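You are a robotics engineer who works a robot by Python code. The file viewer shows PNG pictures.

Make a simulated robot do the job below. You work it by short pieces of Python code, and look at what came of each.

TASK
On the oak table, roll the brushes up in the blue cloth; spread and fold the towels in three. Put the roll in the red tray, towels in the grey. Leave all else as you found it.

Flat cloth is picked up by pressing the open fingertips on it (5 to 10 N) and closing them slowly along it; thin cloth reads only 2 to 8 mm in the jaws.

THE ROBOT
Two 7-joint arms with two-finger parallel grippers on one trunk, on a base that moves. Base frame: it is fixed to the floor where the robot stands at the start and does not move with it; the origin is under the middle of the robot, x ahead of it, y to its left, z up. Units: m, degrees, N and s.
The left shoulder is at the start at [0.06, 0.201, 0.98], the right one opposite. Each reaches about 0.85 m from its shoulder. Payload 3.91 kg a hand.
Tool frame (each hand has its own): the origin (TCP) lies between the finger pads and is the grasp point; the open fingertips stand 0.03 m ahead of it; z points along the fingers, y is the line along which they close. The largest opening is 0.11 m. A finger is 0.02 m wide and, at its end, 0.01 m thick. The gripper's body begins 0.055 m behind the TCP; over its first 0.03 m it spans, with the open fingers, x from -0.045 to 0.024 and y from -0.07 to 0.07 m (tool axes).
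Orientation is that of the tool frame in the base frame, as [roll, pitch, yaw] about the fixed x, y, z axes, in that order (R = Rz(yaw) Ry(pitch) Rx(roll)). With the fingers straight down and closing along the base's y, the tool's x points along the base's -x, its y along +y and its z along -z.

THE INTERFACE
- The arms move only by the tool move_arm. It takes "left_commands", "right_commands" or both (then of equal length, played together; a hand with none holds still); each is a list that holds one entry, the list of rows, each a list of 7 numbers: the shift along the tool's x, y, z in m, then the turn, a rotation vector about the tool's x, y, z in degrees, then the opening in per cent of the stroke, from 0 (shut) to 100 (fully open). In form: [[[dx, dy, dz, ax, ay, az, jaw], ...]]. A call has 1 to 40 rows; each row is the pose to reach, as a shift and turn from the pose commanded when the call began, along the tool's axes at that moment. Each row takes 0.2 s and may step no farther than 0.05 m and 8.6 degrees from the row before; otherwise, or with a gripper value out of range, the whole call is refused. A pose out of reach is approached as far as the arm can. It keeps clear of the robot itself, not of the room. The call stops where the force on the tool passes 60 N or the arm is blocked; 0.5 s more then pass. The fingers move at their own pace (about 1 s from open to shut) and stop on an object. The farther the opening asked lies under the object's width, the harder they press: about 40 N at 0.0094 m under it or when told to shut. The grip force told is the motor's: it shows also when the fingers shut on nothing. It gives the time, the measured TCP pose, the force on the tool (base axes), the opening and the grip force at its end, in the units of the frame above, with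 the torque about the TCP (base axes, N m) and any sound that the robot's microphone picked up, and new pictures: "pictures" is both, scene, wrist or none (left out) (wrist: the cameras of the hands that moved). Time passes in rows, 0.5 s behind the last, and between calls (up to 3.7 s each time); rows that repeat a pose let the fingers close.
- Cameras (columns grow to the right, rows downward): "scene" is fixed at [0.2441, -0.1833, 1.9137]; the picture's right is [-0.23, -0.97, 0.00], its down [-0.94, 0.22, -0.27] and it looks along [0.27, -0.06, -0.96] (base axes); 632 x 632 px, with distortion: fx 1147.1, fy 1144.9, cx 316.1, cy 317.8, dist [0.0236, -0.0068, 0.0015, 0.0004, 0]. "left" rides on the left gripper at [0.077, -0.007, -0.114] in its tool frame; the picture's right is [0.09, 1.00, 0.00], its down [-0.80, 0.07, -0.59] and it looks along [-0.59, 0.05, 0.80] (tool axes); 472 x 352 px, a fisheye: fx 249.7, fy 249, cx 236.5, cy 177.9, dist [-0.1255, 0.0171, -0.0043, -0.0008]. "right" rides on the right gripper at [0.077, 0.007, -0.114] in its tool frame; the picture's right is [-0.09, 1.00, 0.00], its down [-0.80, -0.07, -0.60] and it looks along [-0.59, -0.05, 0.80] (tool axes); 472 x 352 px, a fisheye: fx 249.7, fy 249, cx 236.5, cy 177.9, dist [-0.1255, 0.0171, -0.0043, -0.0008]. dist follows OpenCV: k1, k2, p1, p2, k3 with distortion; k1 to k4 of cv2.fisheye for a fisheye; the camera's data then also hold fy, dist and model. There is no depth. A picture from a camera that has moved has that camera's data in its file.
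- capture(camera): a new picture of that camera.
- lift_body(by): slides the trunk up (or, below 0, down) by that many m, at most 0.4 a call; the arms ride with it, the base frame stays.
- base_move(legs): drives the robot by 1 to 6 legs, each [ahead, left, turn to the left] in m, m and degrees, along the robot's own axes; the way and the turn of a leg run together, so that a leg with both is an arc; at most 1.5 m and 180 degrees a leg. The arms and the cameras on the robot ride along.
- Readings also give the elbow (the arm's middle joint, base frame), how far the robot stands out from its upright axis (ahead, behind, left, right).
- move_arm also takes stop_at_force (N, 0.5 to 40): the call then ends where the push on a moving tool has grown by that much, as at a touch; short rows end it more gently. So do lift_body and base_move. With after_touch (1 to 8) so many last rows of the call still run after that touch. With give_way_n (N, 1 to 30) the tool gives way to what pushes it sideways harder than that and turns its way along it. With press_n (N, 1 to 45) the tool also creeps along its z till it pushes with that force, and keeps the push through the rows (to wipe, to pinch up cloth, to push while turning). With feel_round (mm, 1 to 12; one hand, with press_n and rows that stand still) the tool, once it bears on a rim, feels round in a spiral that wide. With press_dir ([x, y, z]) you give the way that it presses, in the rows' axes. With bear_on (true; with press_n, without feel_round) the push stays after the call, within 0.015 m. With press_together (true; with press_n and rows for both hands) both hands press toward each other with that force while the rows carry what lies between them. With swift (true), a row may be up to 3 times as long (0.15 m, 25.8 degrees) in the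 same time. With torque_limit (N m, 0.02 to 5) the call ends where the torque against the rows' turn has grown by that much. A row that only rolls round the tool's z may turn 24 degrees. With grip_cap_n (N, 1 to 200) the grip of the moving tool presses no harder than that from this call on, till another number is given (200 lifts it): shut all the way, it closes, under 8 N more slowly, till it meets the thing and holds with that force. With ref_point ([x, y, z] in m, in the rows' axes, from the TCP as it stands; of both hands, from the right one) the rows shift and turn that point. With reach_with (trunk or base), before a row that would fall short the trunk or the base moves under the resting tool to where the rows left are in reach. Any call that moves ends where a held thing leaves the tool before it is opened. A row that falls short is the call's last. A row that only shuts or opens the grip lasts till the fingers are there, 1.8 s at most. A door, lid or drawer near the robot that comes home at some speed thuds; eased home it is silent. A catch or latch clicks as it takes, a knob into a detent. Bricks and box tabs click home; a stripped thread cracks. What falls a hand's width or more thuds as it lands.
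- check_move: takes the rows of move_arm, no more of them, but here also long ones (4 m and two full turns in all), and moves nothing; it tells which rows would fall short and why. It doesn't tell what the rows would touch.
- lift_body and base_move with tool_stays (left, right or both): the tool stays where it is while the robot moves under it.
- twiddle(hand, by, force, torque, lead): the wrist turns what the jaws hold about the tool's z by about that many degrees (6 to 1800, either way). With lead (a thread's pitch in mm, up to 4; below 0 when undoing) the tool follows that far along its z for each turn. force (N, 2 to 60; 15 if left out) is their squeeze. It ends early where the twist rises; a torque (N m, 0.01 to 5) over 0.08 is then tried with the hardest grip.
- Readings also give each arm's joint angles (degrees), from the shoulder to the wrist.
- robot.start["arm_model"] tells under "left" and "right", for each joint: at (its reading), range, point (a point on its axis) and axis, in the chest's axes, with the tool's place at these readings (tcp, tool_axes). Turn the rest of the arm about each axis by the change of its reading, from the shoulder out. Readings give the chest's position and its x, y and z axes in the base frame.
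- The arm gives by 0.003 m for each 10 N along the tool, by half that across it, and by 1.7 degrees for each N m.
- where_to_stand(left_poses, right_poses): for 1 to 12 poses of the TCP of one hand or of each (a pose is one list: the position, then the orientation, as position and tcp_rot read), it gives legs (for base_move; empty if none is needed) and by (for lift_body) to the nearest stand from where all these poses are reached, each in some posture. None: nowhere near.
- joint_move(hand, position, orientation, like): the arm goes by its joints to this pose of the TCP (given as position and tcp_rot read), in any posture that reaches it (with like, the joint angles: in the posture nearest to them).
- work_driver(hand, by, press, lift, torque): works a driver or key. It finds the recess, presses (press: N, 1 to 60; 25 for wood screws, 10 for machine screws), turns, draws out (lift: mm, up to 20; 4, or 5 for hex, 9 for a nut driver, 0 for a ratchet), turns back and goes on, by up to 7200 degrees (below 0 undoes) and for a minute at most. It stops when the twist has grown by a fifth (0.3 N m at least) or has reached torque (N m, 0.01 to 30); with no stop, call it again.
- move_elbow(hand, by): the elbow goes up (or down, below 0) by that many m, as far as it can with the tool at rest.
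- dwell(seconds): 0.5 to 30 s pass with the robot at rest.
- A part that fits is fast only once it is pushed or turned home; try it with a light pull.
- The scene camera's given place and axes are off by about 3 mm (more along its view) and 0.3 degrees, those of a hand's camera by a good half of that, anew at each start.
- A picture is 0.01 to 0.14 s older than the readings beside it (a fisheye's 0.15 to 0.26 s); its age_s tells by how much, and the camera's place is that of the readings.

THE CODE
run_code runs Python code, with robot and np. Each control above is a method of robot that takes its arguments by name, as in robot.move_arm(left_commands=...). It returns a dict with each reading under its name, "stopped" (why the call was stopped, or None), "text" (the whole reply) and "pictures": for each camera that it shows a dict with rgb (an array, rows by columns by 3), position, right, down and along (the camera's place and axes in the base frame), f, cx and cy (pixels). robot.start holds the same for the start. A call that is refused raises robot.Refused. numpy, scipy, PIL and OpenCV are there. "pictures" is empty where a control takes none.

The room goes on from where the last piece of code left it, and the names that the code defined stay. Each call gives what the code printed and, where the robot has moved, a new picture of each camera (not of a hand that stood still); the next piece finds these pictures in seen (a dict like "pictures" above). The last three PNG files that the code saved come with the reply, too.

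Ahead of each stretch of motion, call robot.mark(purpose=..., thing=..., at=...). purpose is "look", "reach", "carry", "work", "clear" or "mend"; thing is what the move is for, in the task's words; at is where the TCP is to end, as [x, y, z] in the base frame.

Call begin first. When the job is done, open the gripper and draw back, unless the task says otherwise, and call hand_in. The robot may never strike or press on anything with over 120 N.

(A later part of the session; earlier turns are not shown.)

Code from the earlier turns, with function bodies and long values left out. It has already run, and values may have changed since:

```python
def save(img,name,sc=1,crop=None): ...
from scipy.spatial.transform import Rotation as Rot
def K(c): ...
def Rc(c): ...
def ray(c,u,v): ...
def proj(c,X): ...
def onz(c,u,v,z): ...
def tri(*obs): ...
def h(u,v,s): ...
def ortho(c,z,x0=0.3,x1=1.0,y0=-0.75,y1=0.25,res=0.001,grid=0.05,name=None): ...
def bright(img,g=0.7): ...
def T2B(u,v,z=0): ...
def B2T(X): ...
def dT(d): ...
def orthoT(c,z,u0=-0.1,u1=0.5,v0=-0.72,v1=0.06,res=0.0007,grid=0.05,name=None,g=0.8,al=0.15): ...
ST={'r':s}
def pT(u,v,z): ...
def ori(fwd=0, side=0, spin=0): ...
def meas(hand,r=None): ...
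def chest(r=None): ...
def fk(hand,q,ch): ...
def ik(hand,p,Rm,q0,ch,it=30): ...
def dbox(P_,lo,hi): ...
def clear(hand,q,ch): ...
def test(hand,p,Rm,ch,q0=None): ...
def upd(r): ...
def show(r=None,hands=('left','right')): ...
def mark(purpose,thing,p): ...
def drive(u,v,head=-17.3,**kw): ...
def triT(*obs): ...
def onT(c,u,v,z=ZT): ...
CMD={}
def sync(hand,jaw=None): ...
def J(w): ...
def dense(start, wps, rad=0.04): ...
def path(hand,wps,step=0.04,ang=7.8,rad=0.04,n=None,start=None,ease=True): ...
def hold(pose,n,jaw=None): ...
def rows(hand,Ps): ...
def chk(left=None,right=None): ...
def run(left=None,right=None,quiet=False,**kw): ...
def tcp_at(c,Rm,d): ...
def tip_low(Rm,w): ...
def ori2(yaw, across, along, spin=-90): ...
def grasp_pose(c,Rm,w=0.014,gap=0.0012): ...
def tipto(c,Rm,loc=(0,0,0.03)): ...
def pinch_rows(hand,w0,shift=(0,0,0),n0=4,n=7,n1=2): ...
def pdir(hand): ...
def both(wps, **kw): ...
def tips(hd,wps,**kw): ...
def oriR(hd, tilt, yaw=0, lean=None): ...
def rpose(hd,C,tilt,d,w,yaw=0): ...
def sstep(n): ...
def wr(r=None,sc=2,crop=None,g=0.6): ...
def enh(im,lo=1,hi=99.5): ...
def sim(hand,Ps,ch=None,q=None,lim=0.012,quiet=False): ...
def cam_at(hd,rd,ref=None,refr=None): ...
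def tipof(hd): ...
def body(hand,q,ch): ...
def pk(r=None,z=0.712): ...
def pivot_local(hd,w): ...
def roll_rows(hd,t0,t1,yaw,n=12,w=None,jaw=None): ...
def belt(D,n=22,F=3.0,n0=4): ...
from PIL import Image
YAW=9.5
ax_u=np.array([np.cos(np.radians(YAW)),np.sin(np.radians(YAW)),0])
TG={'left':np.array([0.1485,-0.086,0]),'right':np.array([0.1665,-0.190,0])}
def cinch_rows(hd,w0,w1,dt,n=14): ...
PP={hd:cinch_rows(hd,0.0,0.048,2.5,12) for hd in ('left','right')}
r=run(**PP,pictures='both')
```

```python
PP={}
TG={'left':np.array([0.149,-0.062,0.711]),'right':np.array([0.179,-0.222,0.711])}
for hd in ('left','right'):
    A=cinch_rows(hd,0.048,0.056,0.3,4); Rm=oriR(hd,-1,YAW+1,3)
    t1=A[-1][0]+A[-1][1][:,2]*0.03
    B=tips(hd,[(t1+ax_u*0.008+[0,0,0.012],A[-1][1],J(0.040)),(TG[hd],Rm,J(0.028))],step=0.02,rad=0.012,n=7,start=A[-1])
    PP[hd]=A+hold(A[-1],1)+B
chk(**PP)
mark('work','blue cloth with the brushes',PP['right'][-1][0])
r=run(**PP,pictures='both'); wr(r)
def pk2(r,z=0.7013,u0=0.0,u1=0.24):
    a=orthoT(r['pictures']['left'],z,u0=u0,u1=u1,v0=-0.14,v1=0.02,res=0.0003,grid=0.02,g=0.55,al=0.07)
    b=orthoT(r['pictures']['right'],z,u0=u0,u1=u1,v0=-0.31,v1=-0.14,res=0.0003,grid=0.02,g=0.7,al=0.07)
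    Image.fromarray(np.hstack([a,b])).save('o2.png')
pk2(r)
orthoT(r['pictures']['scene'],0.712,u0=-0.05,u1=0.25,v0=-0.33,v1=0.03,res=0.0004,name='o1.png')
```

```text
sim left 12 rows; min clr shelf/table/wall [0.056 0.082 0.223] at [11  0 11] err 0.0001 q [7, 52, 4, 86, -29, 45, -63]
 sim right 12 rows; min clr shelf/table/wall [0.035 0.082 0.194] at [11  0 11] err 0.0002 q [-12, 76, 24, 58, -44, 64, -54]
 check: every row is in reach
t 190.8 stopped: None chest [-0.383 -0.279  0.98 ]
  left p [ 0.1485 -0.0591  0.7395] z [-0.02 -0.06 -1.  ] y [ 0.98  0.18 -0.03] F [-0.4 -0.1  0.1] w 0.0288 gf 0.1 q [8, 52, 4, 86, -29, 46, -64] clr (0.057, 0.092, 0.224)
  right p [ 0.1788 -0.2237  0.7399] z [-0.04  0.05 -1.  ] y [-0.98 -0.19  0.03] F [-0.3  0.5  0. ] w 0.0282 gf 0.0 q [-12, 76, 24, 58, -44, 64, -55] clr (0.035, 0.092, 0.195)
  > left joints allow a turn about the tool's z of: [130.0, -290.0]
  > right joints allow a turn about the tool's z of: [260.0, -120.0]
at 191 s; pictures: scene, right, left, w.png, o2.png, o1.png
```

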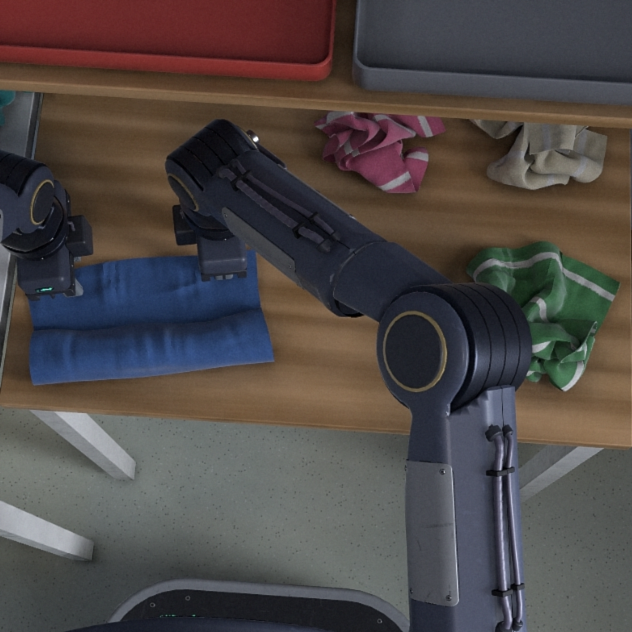

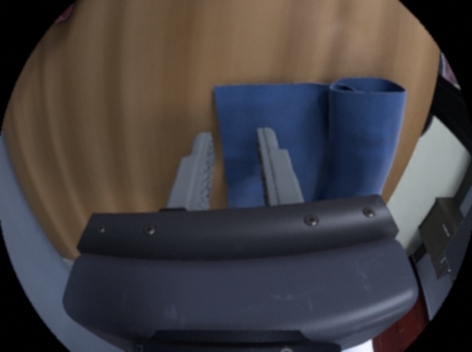

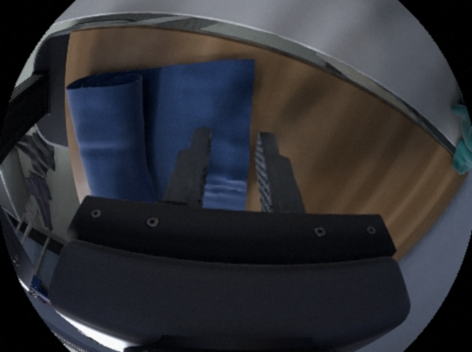

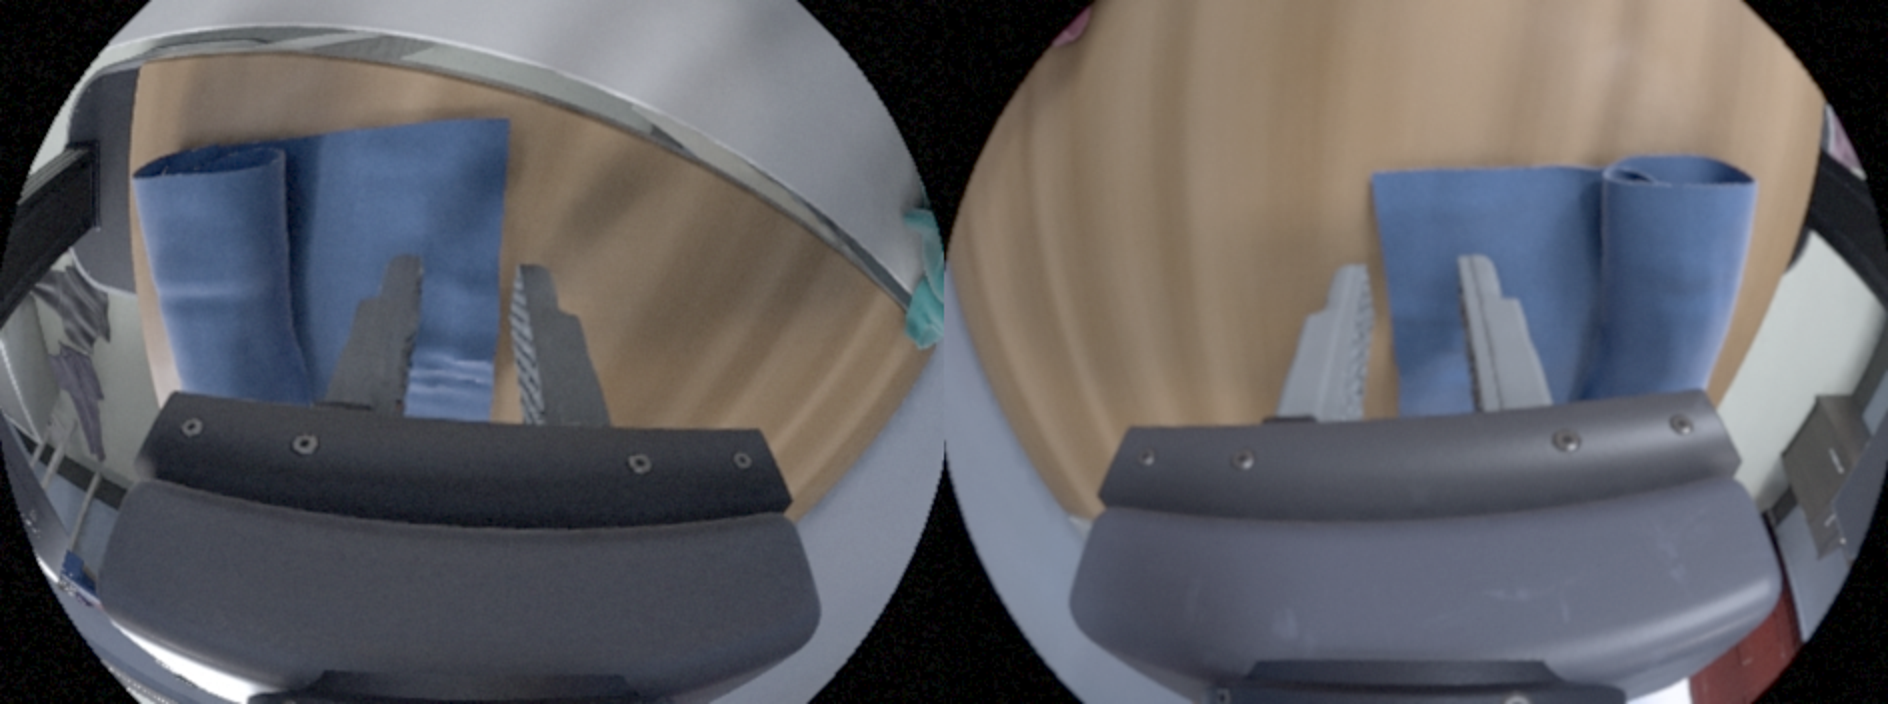

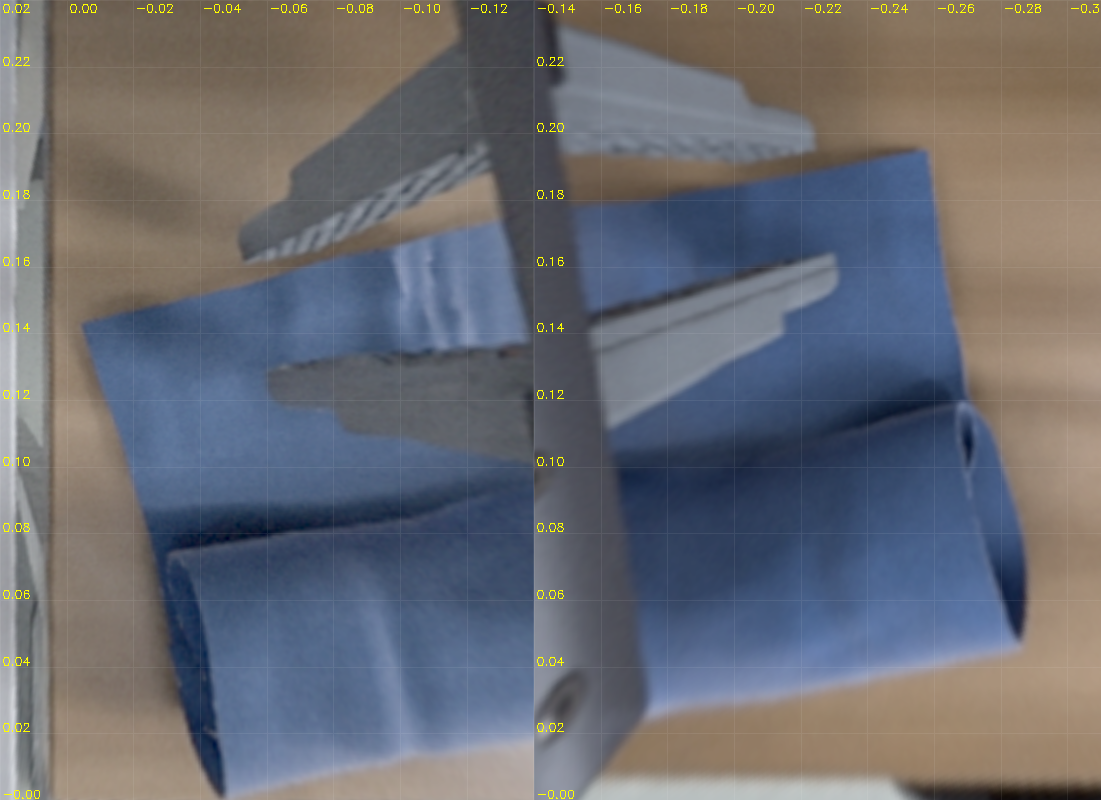

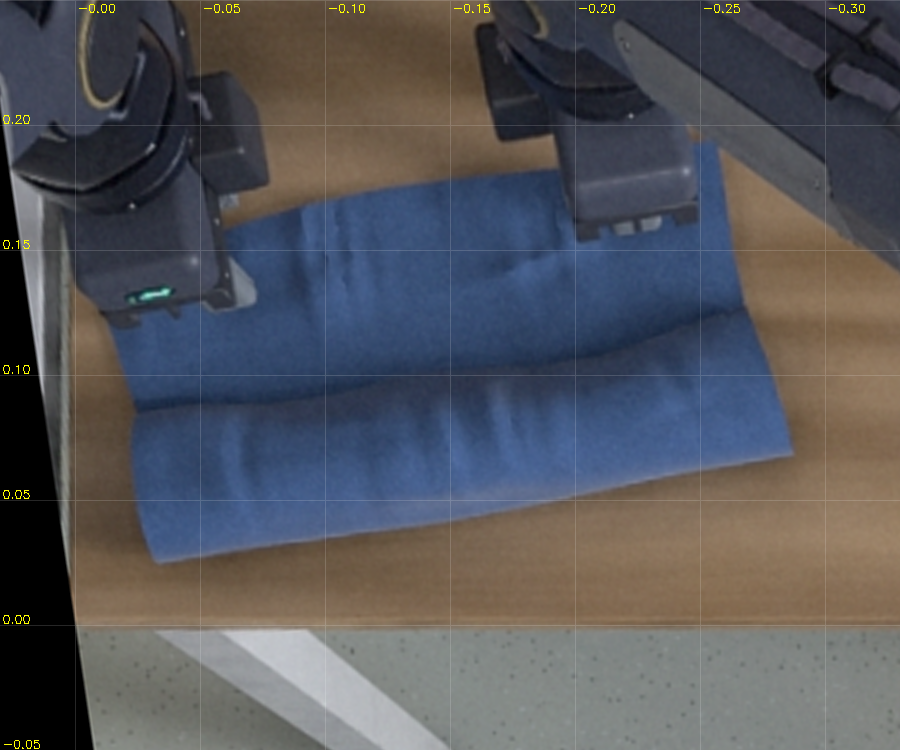

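```python
P_=r['pictures']
save(bright(P_['right']['rgb'],0.6),'a.png',10,(310,65,420,120))
save(bright(P_['left']['rgb'],0.45),'b.png',10,(55,55,165,110))
```

```text
at 191 s; pictures: a.png, b.png
```

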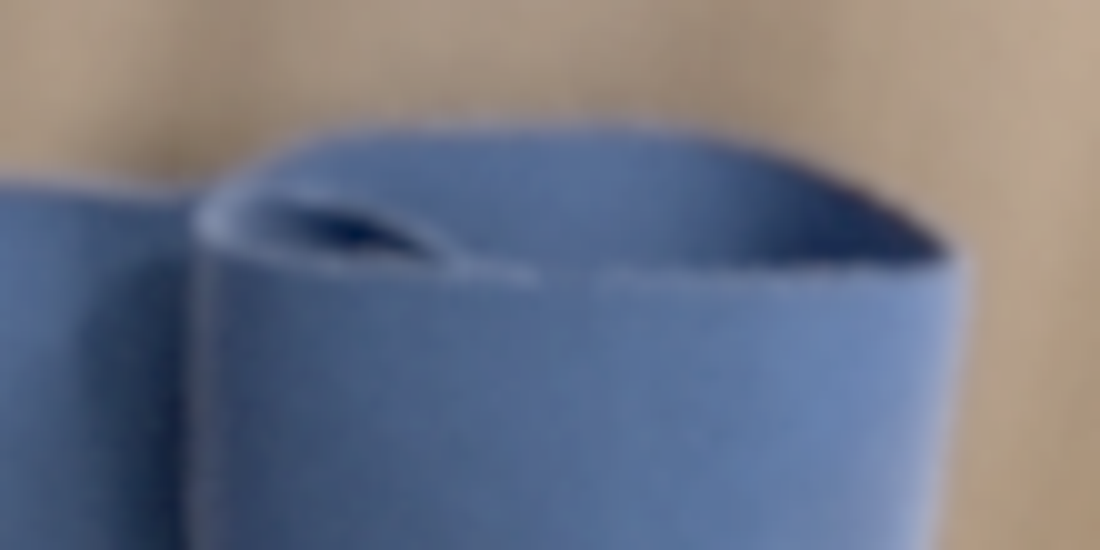

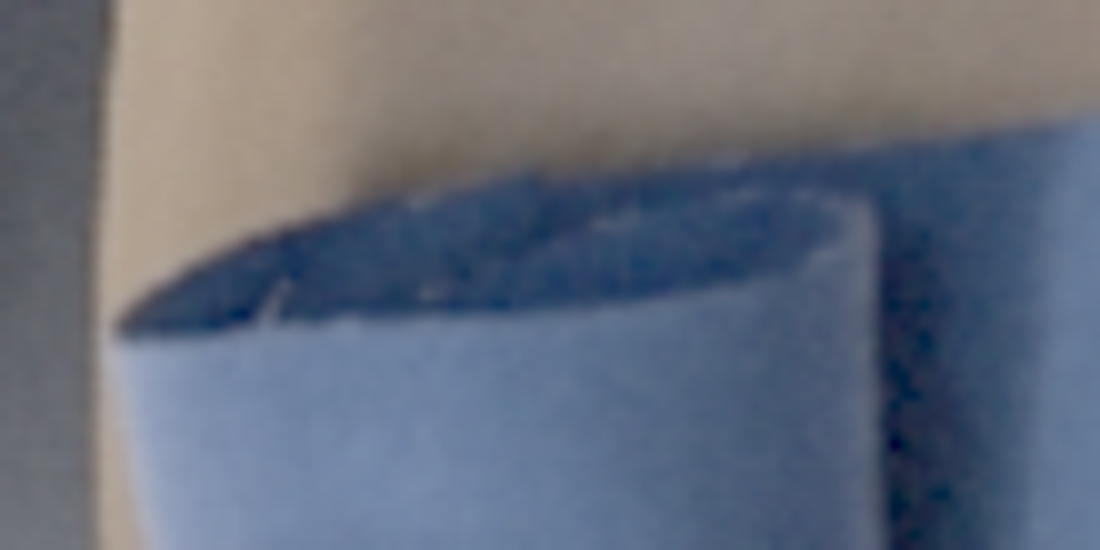

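```python
PP={}
for hd in ('left','right'):
    p,Rm,j=CMD[hd]; q=p.copy(); q[2]=0.7012-tip_low(Rm,0.028); q-=ax_u*0.001
    PP[hd]=path(hd,[(q,Rm,J(0.028))],n=2)
mark('reach','blue cloth with the brushes',PP['right'][-1][0])
r=run(**PP,pictures='none',quiet=True)
PP={hd:pinch_rows(hd,0.028,n0=3,n=6,n1=2) for hd in ('left','right')}
r=run(**PP,press_n=6,press_dir=pdir('left'),grip_cap_n=30,pictures='both'); wr(r,4,(130,60,350,220))
```

```text
t 195.6 stopped: None chest [-0.384 -0.279  0.98 ]
  left p [ 0.1483 -0.0597  0.7312] z [-0.02 -0.06 -1.  ] y [ 0.98  0.19 -0.03] F [ 0.4 -0.7  4.5] w 0.0018 gf 36.8 q [8, 53, 4, 86, -29, 45, -63] clr (0.062, 0.084, 0.224)
  right p [ 0.1779 -0.2235  0.7314] z [-0.04  0.05 -1.  ] y [-0.98 -0.18  0.03] F [-1.8  0.5  5.9] w 0.0019 gf 31.2 q [-12, 77, 23, 58, -44, 63, -54] clr (0.041, 0.085, 0.196)
  > left joints allow a turn about the tool's z of: [130.0, -290.0]
  > right joints allow a turn about the tool's z of: [260.0, -120.0]
at 196 s; pictures: scene, right, left, w.png
```

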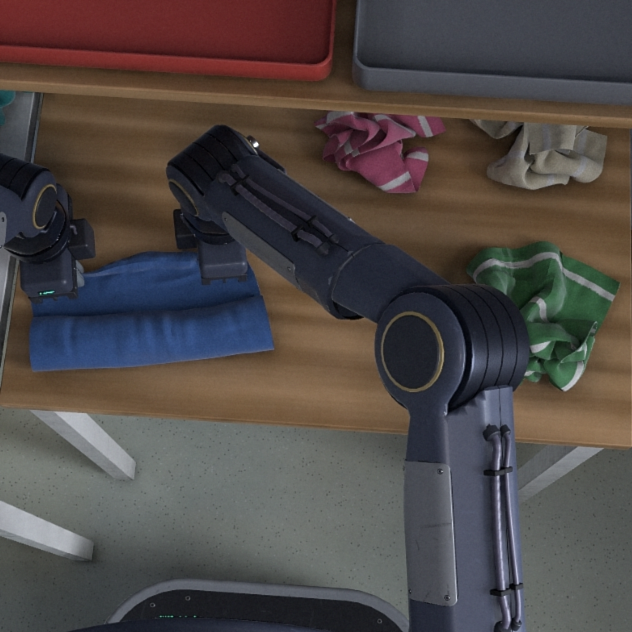

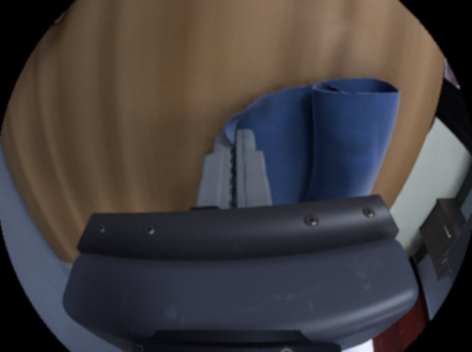

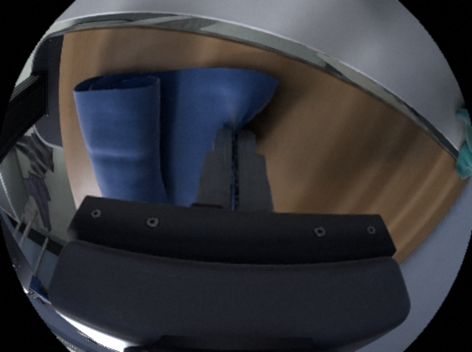

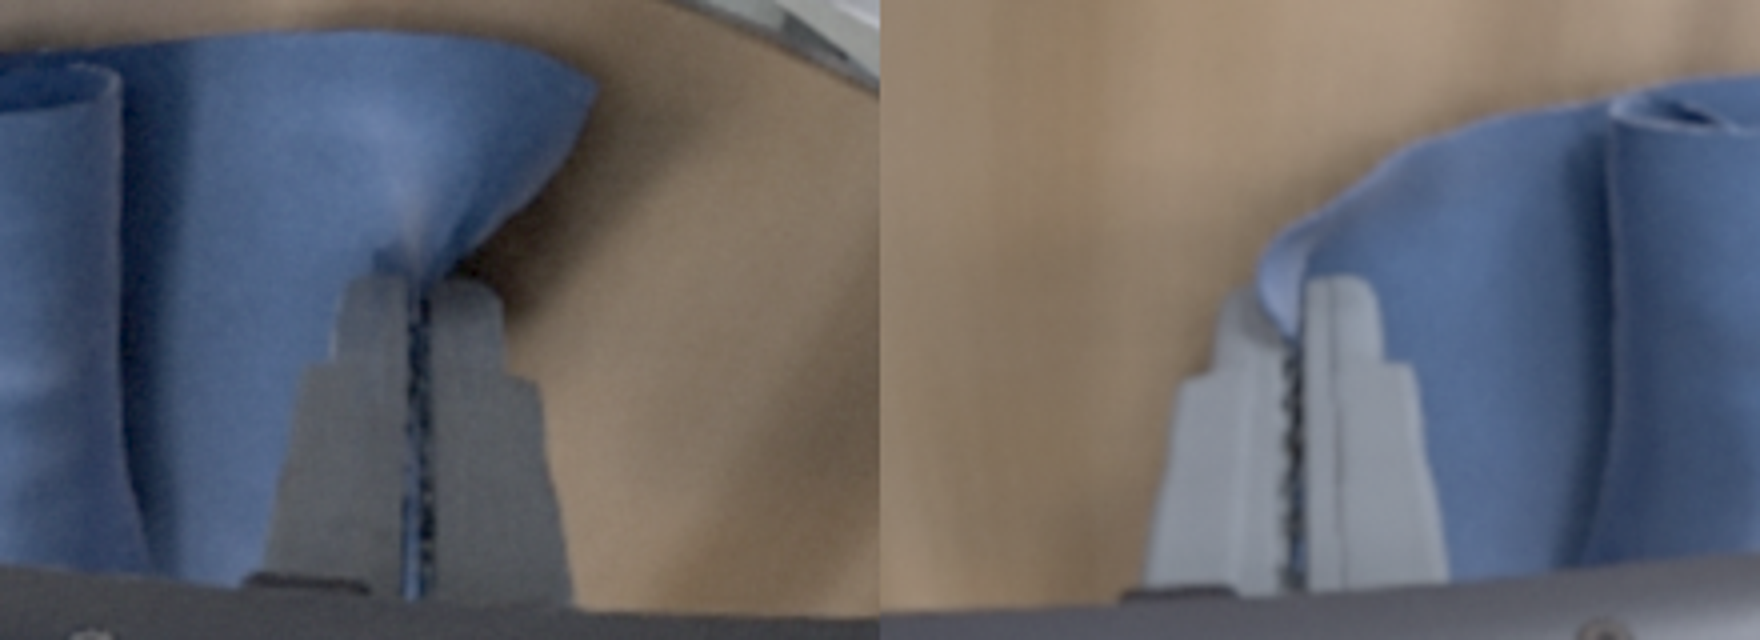

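```python
def wrap_rows(hd,gap,tilt1=45,th1=152,n=14):
    p,R0_,j=CMD[hd]; t0=tipof(hd); r_=0.0105; L=gap+r_+0.001
    apex=t0-ax_u*gap; out=[]; ax=np.array([-ax_u[1],ax_u[0],0])
    for t in sstep(n):
        th=np.radians(th1*t); Cc=np.array([-r_,0.7118]); fl=L-r_*th
        if th>np.radians(120): Cc=Cc+0.015*np.array([-0.5,0.866]); fl-=0.015
        q=Cc+r_*np.array([np.sin(th),-np.cos(th)])+fl*np.array([np.cos(th),np.sin(th)])
        Rk=Rot.from_rotvec(ax*np.radians(-tilt1*t)).as_matrix()@R0_
        tip=np.array([*(apex+ax_u*q[0])[:2],q[1]]); out.append([tipto(tip,Rk),Rk,0.])
    print(hd,'end tip',tip.round(4)); return out
PP={'left':wrap_rows('left',0.051),'right':wrap_rows('right',0.054)}
chk(**PP)
```

```text
left end tip [ 0.0674 -0.0749  0.7433]
right end tip [ 0.0912 -0.2365  0.7447]
 sim left 14 rows; min clr shelf/table/wall [0.062 0.069 0.226] at [ 0 13  0] err 0.0002 q [-49, 70, -59, 137, -18, -47, -36]
 sim right 14 rows; min clr shelf/table/wall [0.037 0.058 0.198] at [ 1 13  0] err 0.0001 q [-33, 58, 0, 118, -136, 39, 58]
 check: every row is in reach
at 196 s; pictures: scene
```

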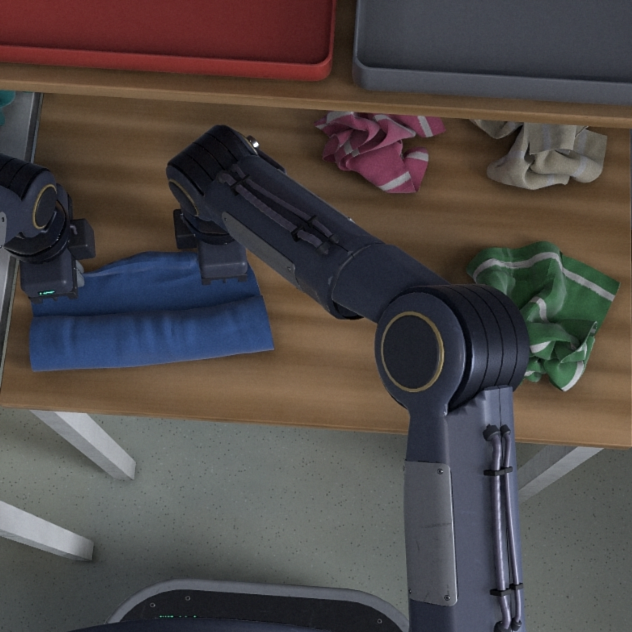

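```python
PP={'left':wrap_rows('left',0.051,38,n=12),'right':wrap_rows('right',0.054,38,n=12)}
for hd in PP: sim(hd,PP[hd])
mark('work','blue cloth with the brushes',PP['right'][-1][0])
r=run(**PP,pictures='both'); wr(r,3,(80,20,400,220))
orthoT(r['pictures']['scene'],0.72,u0=-0.05,u1=0.25,v0=-0.33,v1=0.03,res=0.0004,name='o1.png')
```

```text
left end tip [ 0.0674 -0.0749  0.7433]
right end tip [ 0.0912 -0.2365  0.7447]
 sim left 12 rows; min clr shelf/table/wall [0.062 0.079 0.226] at [ 0 11  0] err 0.0001 q [-47, 62, -59, 134, -29, -36, -33]
 sim right 12 rows; min clr shelf/table/wall [0.035 0.071 0.199] at [ 1 11  0] err 0.0002 q [-36, 56, -4, 114, -124, 27, 48]
t 198.6 stopped: None chest [-0.384 -0.279  0.981]
  left p [ 0.0489 -0.0768  0.7665] z [ 0.59  0.04 -0.8 ] y [0.79 0.15 0.59] F [ 0.7 -0.6  0.2] w 0.0018 gf 36.2 q [-47, 62, -58, 134, -29, -36, -34] clr (0.212, 0.08, 0.374)
  right p [ 0.0735 -0.2416  0.7674] z [ 0.58  0.15 -0.8 ] y [-0.79 -0.15 -0.59] F [ 0.3  1.1 -0.1] w 0.0019 gf 32.3 q [-37, 56, -5, 114, -124, 27, 49] clr (0.194, 0.071, 0.349)
  > left joints allow a turn about the tool's z of: [20.0, -360.0]
  > right joints allow a turn about the tool's z of: [190.0, -20.0]
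at 199 s; pictures: scene, right, left, w.png, o1.png
```

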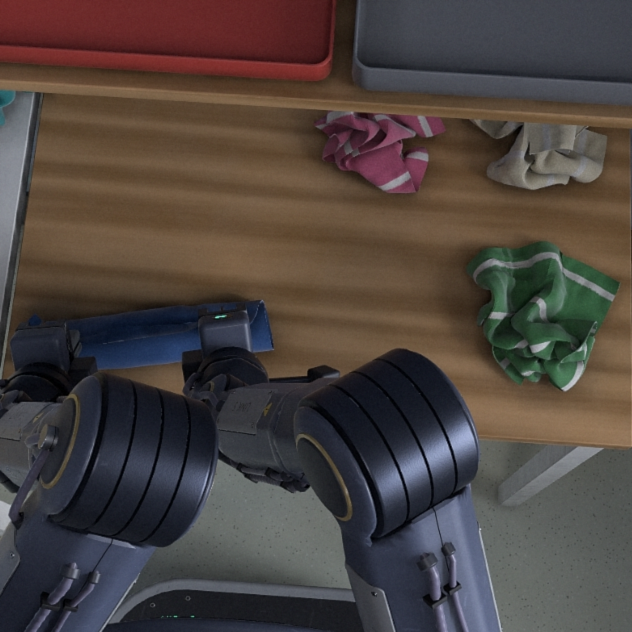

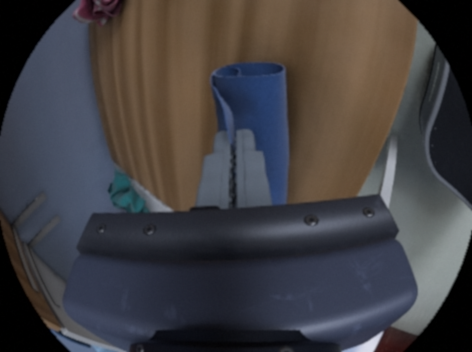

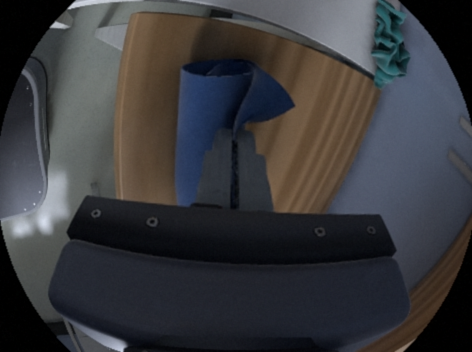

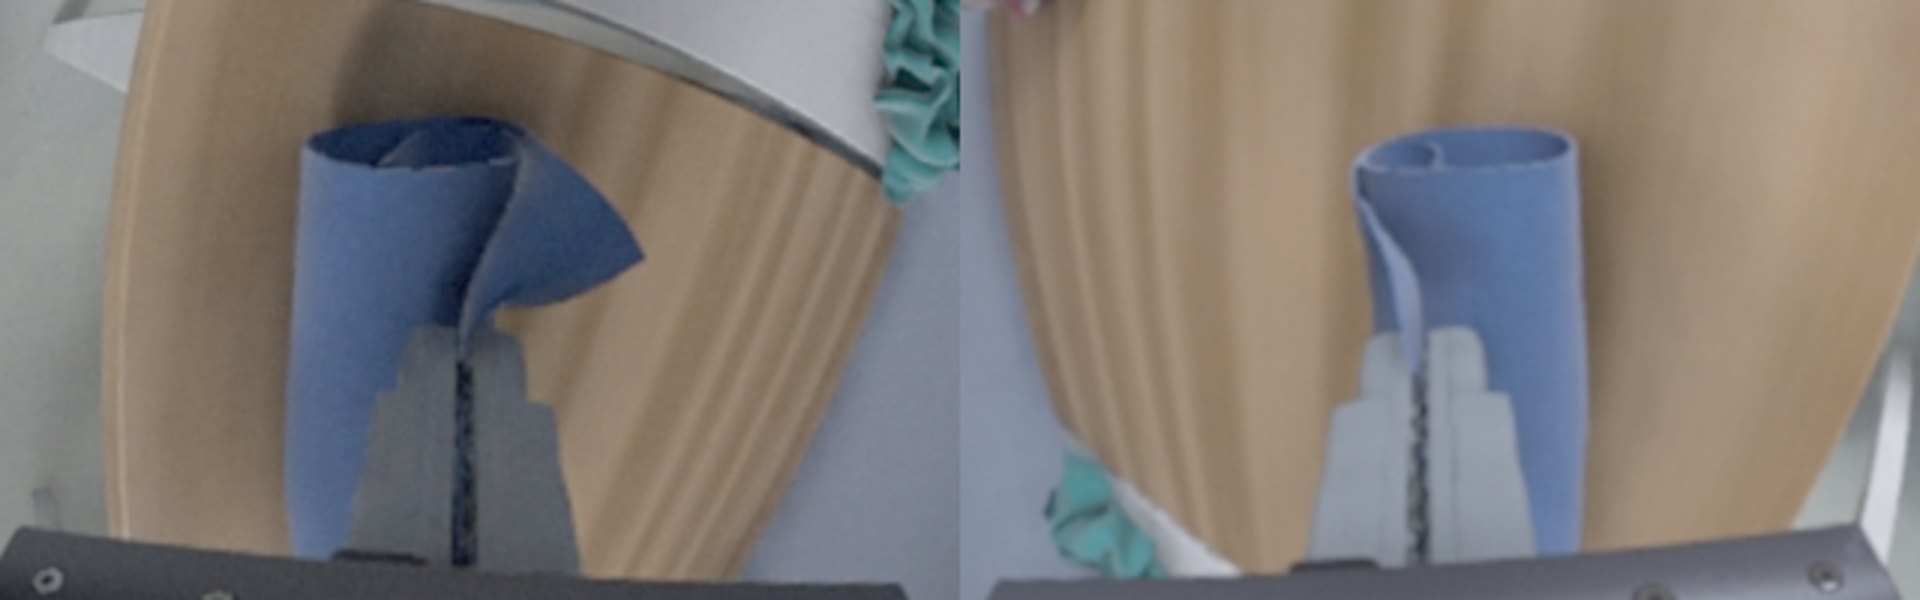

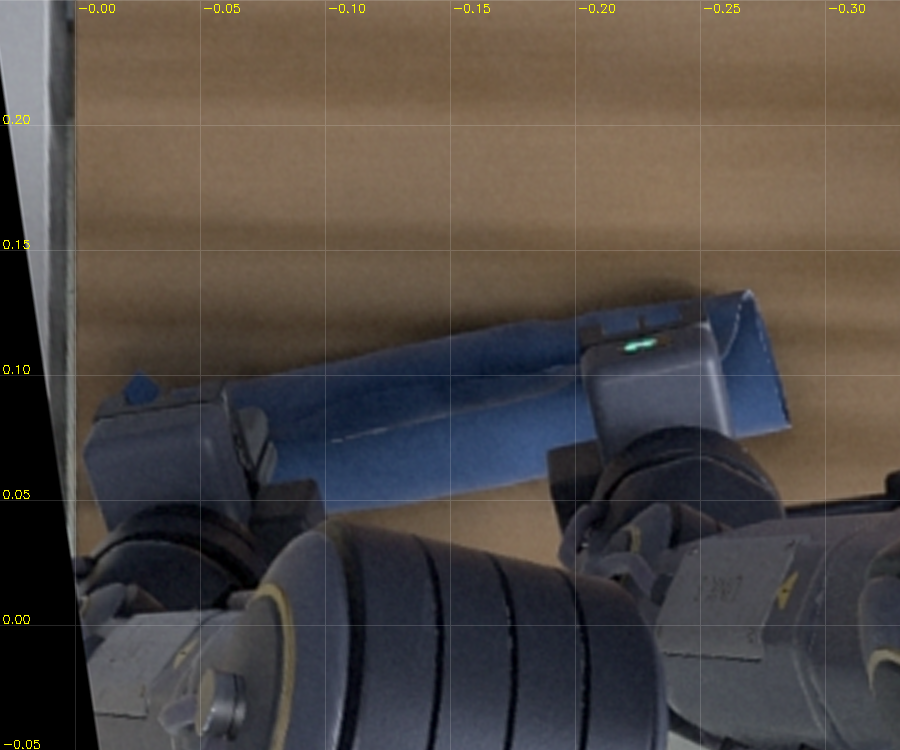

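```python
PP={}
for hd in ('left','right'):
    p,Rm,j=CMD[hd]; up=Rm[:,1]*np.sign(Rm[2,1]); p1=p-ax_u*0.009+[0,0,-0.004]
    A=path(hd,[(p1,Rm,0.)],n=2)
    A+=[[p1+up*0.5*w*s,Rm,J(w)] for w,s in ((0.014,0.2),(0.028,0.5),(0.036,0.8),(0.036,1.0))]
    A+=path(hd,[(A[-1][0]-ax_u*0.028+[0,0,0.002],Rm,J(0.036))],n=4,start=A[-1])
    PP[hd]=A
chk(**PP)
mark('clear','blue cloth with the brushes',PP['right'][-1][0])
r=run(**PP,pictures='both')
if r['stopped']: print('STOP')
wr(r,3,(80,20,400,220))
orthoT(r['pictures']['scene'],0.72,u0=-0.05,u1=0.25,v0=-0.33,v1=0.03,res=0.0004,name='o1.png')
```

```text
sim left 10 rows; min clr shelf/table/wall [0.203 0.079 0.367] at [5 0 5] err 0.0002 q [-50, 61, -59, 138, -28, -37, -35]
 sim right 10 rows; min clr shelf/table/wall [0.185 0.068 0.343] at [5 1 5] err 0.0001 q [-38, 54, -4, 119, -124, 29, 51]
 check: every row is in reach
t 201.0 stopped: None chest [-0.384 -0.279  0.981]
  left p [ 0.0264 -0.0804  0.775 ] z [ 0.59  0.04 -0.8 ] y [0.79 0.15 0.59] F [ 0.6 -0.5  0.1] w 0.036 gf 0.1 q [-50, 61, -59, 138, -27, -37, -35] clr (0.225, 0.098, 0.396)
  right p [ 0.0511 -0.2451  0.7764] z [ 0.57  0.15 -0.8 ] y [-0.79 -0.15 -0.59] F [ 0.3  0.8 -0.4] w 0.0359 gf 0.0 q [-38, 53, -3, 119, -124, 29, 50] clr (0.206, 0.085, 0.372)
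  > left joints allow a turn about the tool's z of: [10.0, -360.0]
  > right joints allow a turn about the tool's z of: [190.0, -20.0]
at 201 s; pictures: scene, right, left, w.png, o1.png
```

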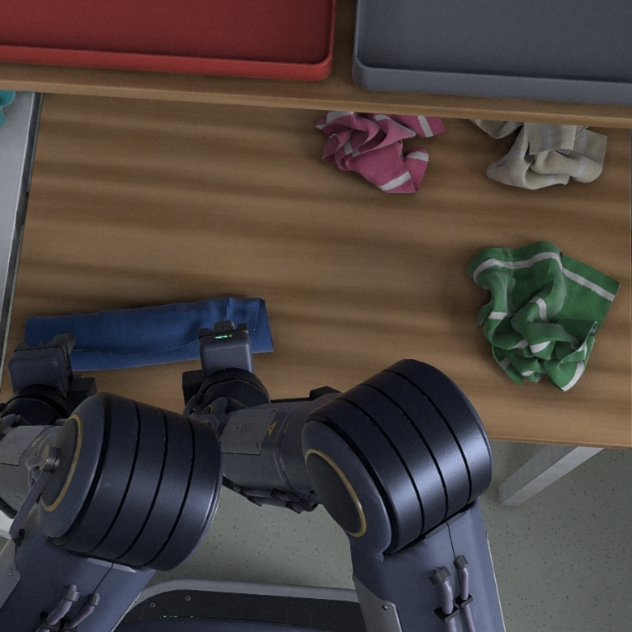

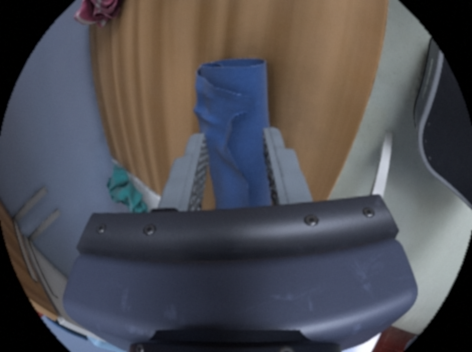

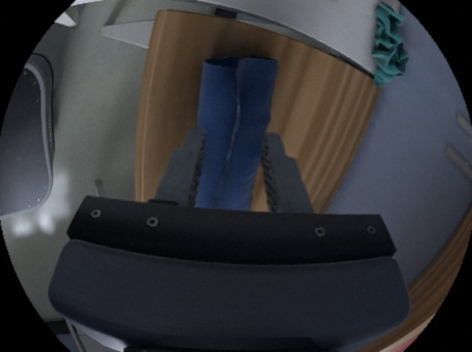

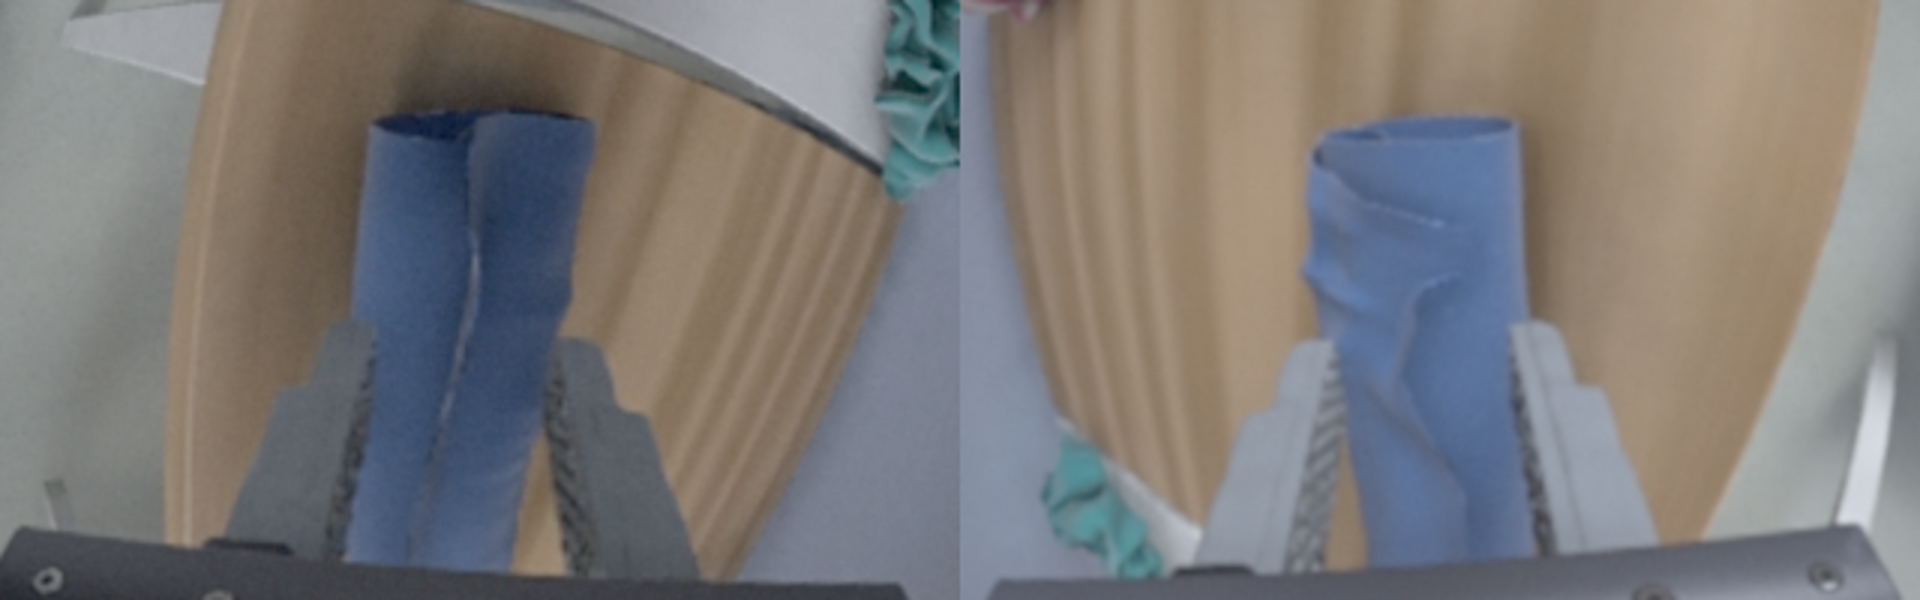

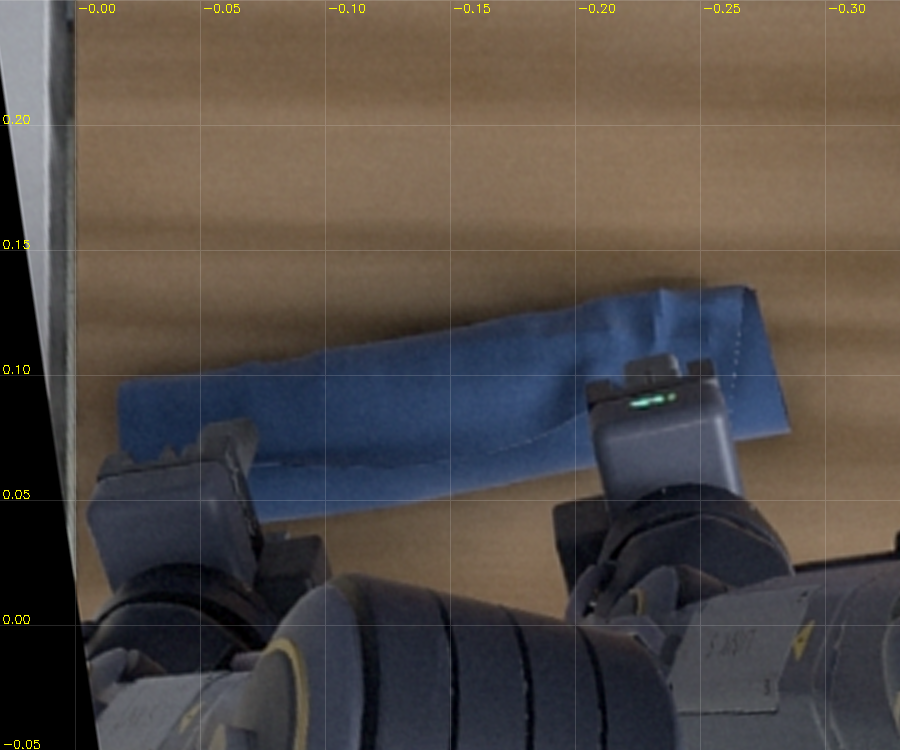

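```python
P_=r['pictures']
# average several still captures to cut the noise
def avgcap(cam,n=6):
    cs=[robot.capture(camera=cam)['pictures'][cam] for _ in range(n)]
    c=dict(cs[-1]); c['rgb']=np.mean([x['rgb'].astype(float) for x in cs],0); return c
cl=avgcap('left'); cs=avgcap('scene',4)
def st(im,lo=0.5,hi=99.5):
    im=im.astype(float); a,b=np.percentile(im,[lo,hi]); return np.clip((im-a)/(b-a),0,1)**0.7*255
save(st(cl['rgb'][45:215,175:300,2]),'a.png',7)
im=orthoT(cs,0.725,u0=0.02,u1=0.16,v0=-0.31,v1=0.0,res=0.0002,grid=0)
save(st(im[...,2]),'b.png')
```

```text
at 201 s; pictures: a.png, b.png
```

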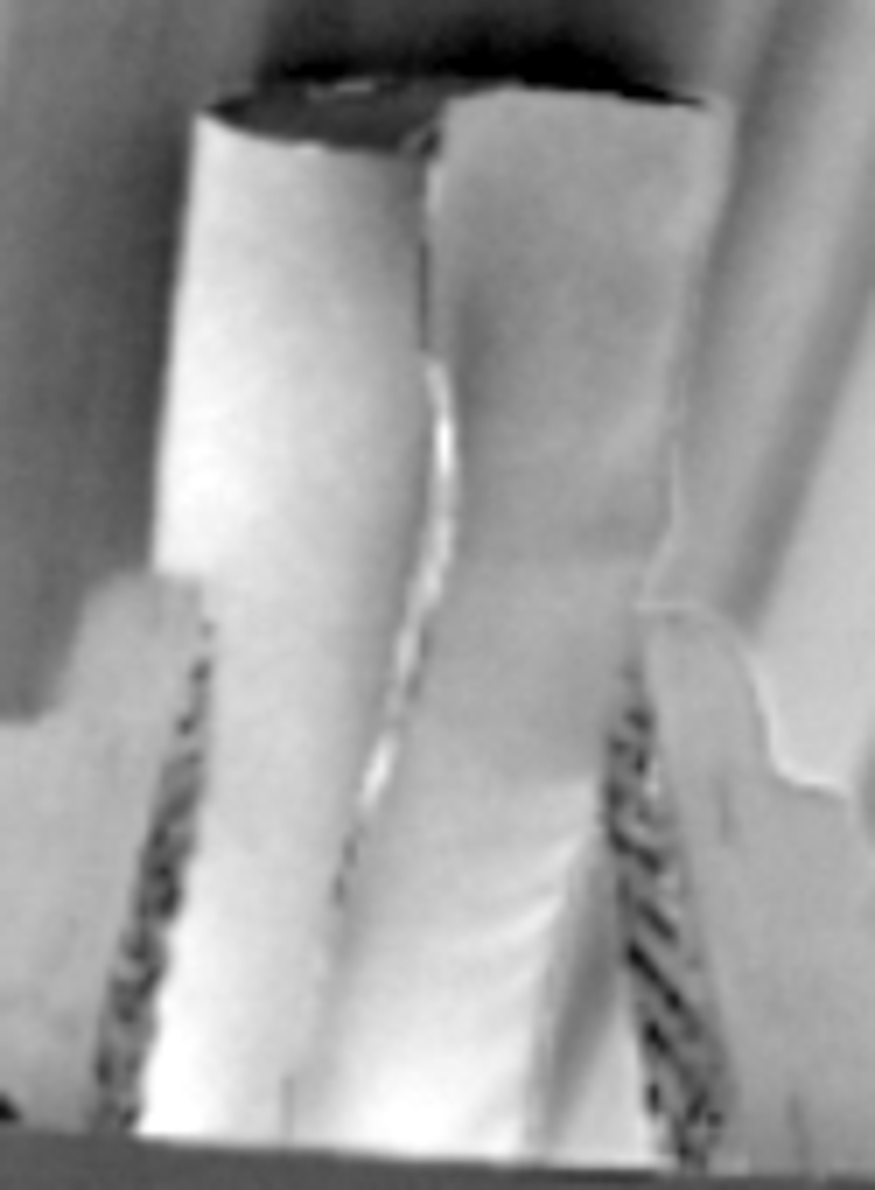

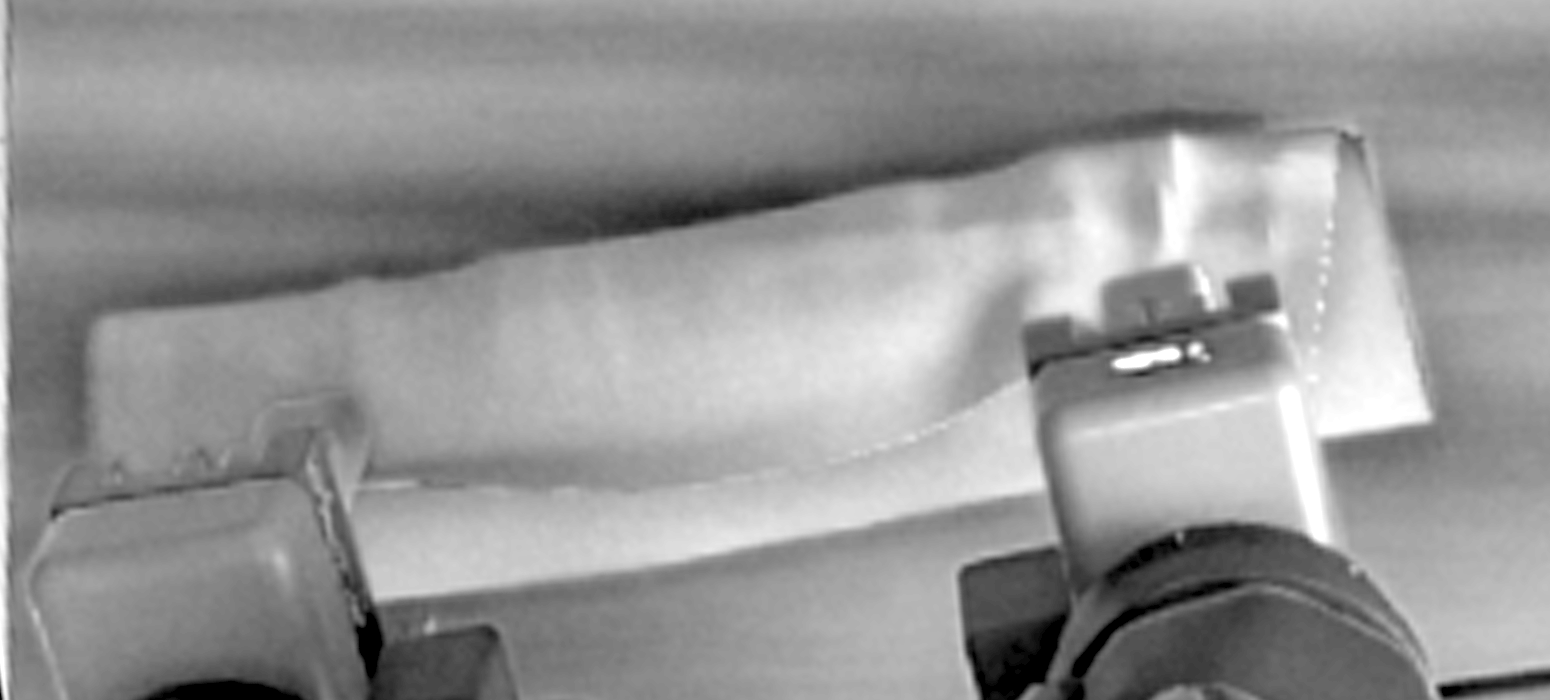

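```python
print(robot.start['arm_model']['left'] if False else [ (j['range']) for j in robot.start['arm_model']['left']['joints']] if 'joints' in robot.start['arm_model']['left'] else robot.start['arm_model']['left'].keys())
print([l for l in ST['r']['text'].split('\n') if l.startswith(('stands','trunk','robot x'))])
c0,R0c=chest()
q0=[8,53,4,86,-29,45,-63]
for dz in (0,0.08,0.16):
  for tilt in (15,25,35,45):
    Rm=oriR('left',tilt,0,0)
    print(dz,tilt,test('left',np.array([0.295,-0.165,1.085]),Rm,(c0+[0,0,dz],R0c),q0))
orthoT(cs,1.07,u0=0.18,u1=0.40,v0=-0.66,v1=-0.02,res=0.0005,name='o1.png')
```

```text
dict_keys(['at', 'range', 'point', 'axis', 'slides', 'tcp', 'tool_axes'])
['trunk travel left (down, up): [-0.425, 0.165]', 'robot x, y, heading: [0.1036, -0.0656, -17.4]', 'stands out: [0.48, 0.29, 0.3, 0.3]']
0 15 (array([-17.,  63.,   9.,   8., -32.,  99., -80.]), 0.0001, array([-0.037, -0.11 ,  1.155]), (0.04, 0.348, 0.102))
0 25 (array([-16.,  48.,   9.,  39., -34.,  77., -71.]), 0.0001, array([-0.082, -0.064,  1.215]), (0.031, 0.368, 0.115))
0 35 (array([-16.,  41.,   7.,  54., -38.,  60., -64.]), 0.0, array([-0.111, -0.047,  1.24 ]), (0.026, 0.369, 0.129))
0 45 (array([-18.,  36.,   3.,  67., -44.,  45., -56.]), 0.0, array([-0.135, -0.04 ,  1.257]), (0.025, 0.369, 0.144))
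0.08 15 (array([-13.,  55.,   9.,  38., -31.,  80., -72.]), 0.0001, array([-0.054, -0.069,  1.262]), (0.04, 0.42, 0.102))
0.08 25 (array([-13.,  48.,   8.,  54., -35.,  63., -66.]), 0.0, array([-0.081, -0.051,  1.293]), (0.031, 0.405, 0.115))
0.08 35 (array([-14.,  42.,   4.,  66., -40.,  47., -58.]), 0.0, array([-0.104, -0.044,  1.314]), (0.026, 0.39, 0.129))
0.08 45 (array([-19.,  39.,  -4.,  76., -49.,  32., -47.]), 0.0, array([-0.123, -0.051,  1.33 ]), (0.025, 0.374, 0.144))
0.16 15 (array([-10.,  57.,   8.,  49., -32.,  67., -68.]), 0.0, array([-0.047, -0.058,  1.332]), (0.04, 0.42, 0.102))
0.16 25 (array([-11.,  51.,   5.,  62., -37.,  51., -62.]), 0.0, array([-0.068, -0.05 ,  1.358]), (0.031, 0.405, 0.115))
0.16 35 (array([-14.,  47.,  -1.,  73., -43.,  36., -52.]), 0.0, array([-0.086, -0.054,  1.378]), (0.026, 0.39, 0.129))
0.16 45 (array([-23.,  46., -15.,  82., -52.,  19., -37.]), 0.0, array([-0.102, -0.083,  1.395]), (0.025, 0.374, 0.144))
at 201 s; pictures: o1.png
```

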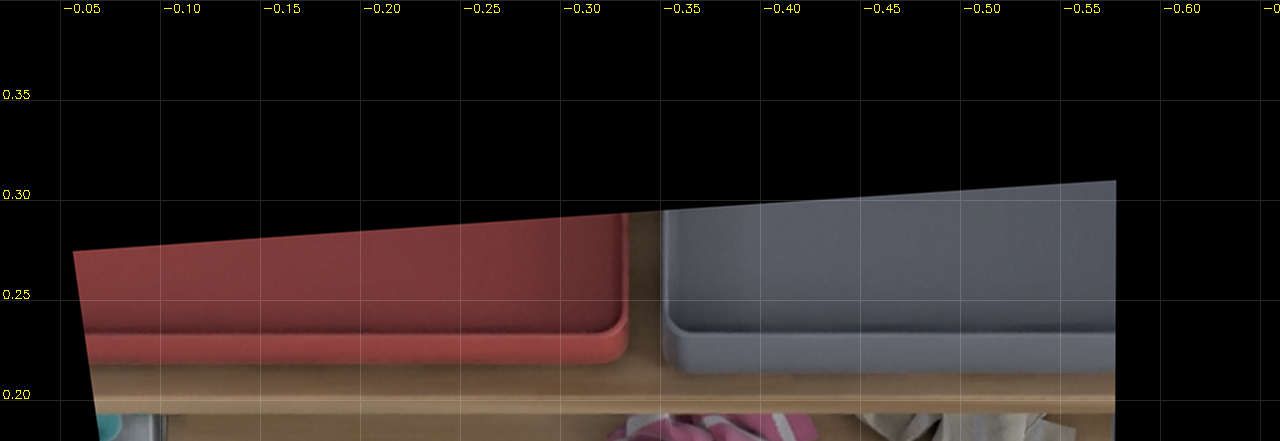

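```python
print(robot.start['arm_model']['left']['range'], robot.start['arm_model']['right']['range'])
cs=avgcap('scene',8)
orthoT(cs,0.712,u0=0.03,u1=0.25,v0=-0.69,v1=-0.46,res=0.0002,grid=0.02,al=0.06,g=0.6,name='o1.png')
orthoT(cs,0.712,u0=0.24,u1=0.40,v0=-0.68,v1=-0.28,res=0.00025,grid=0.02,al=0.06,g=0.6,name='o2.png')
CS0=cs
```

```text
[[-129.0, 129.0], [-84.0, 118.0], [-147.0, 147.0], [2.0, 152.0], [-164.0, 164.0], [-115.0, 115.0], [-172.0, 172.0]] [[-129.0, 129.0], [-84.0, 118.0], [-147.0, 147.0], [2.0, 152.0], [-164.0, 164.0], [-115.0, 115.0], [-172.0, 172.0]]
at 201 s; pictures: o1.png, o2.png
```

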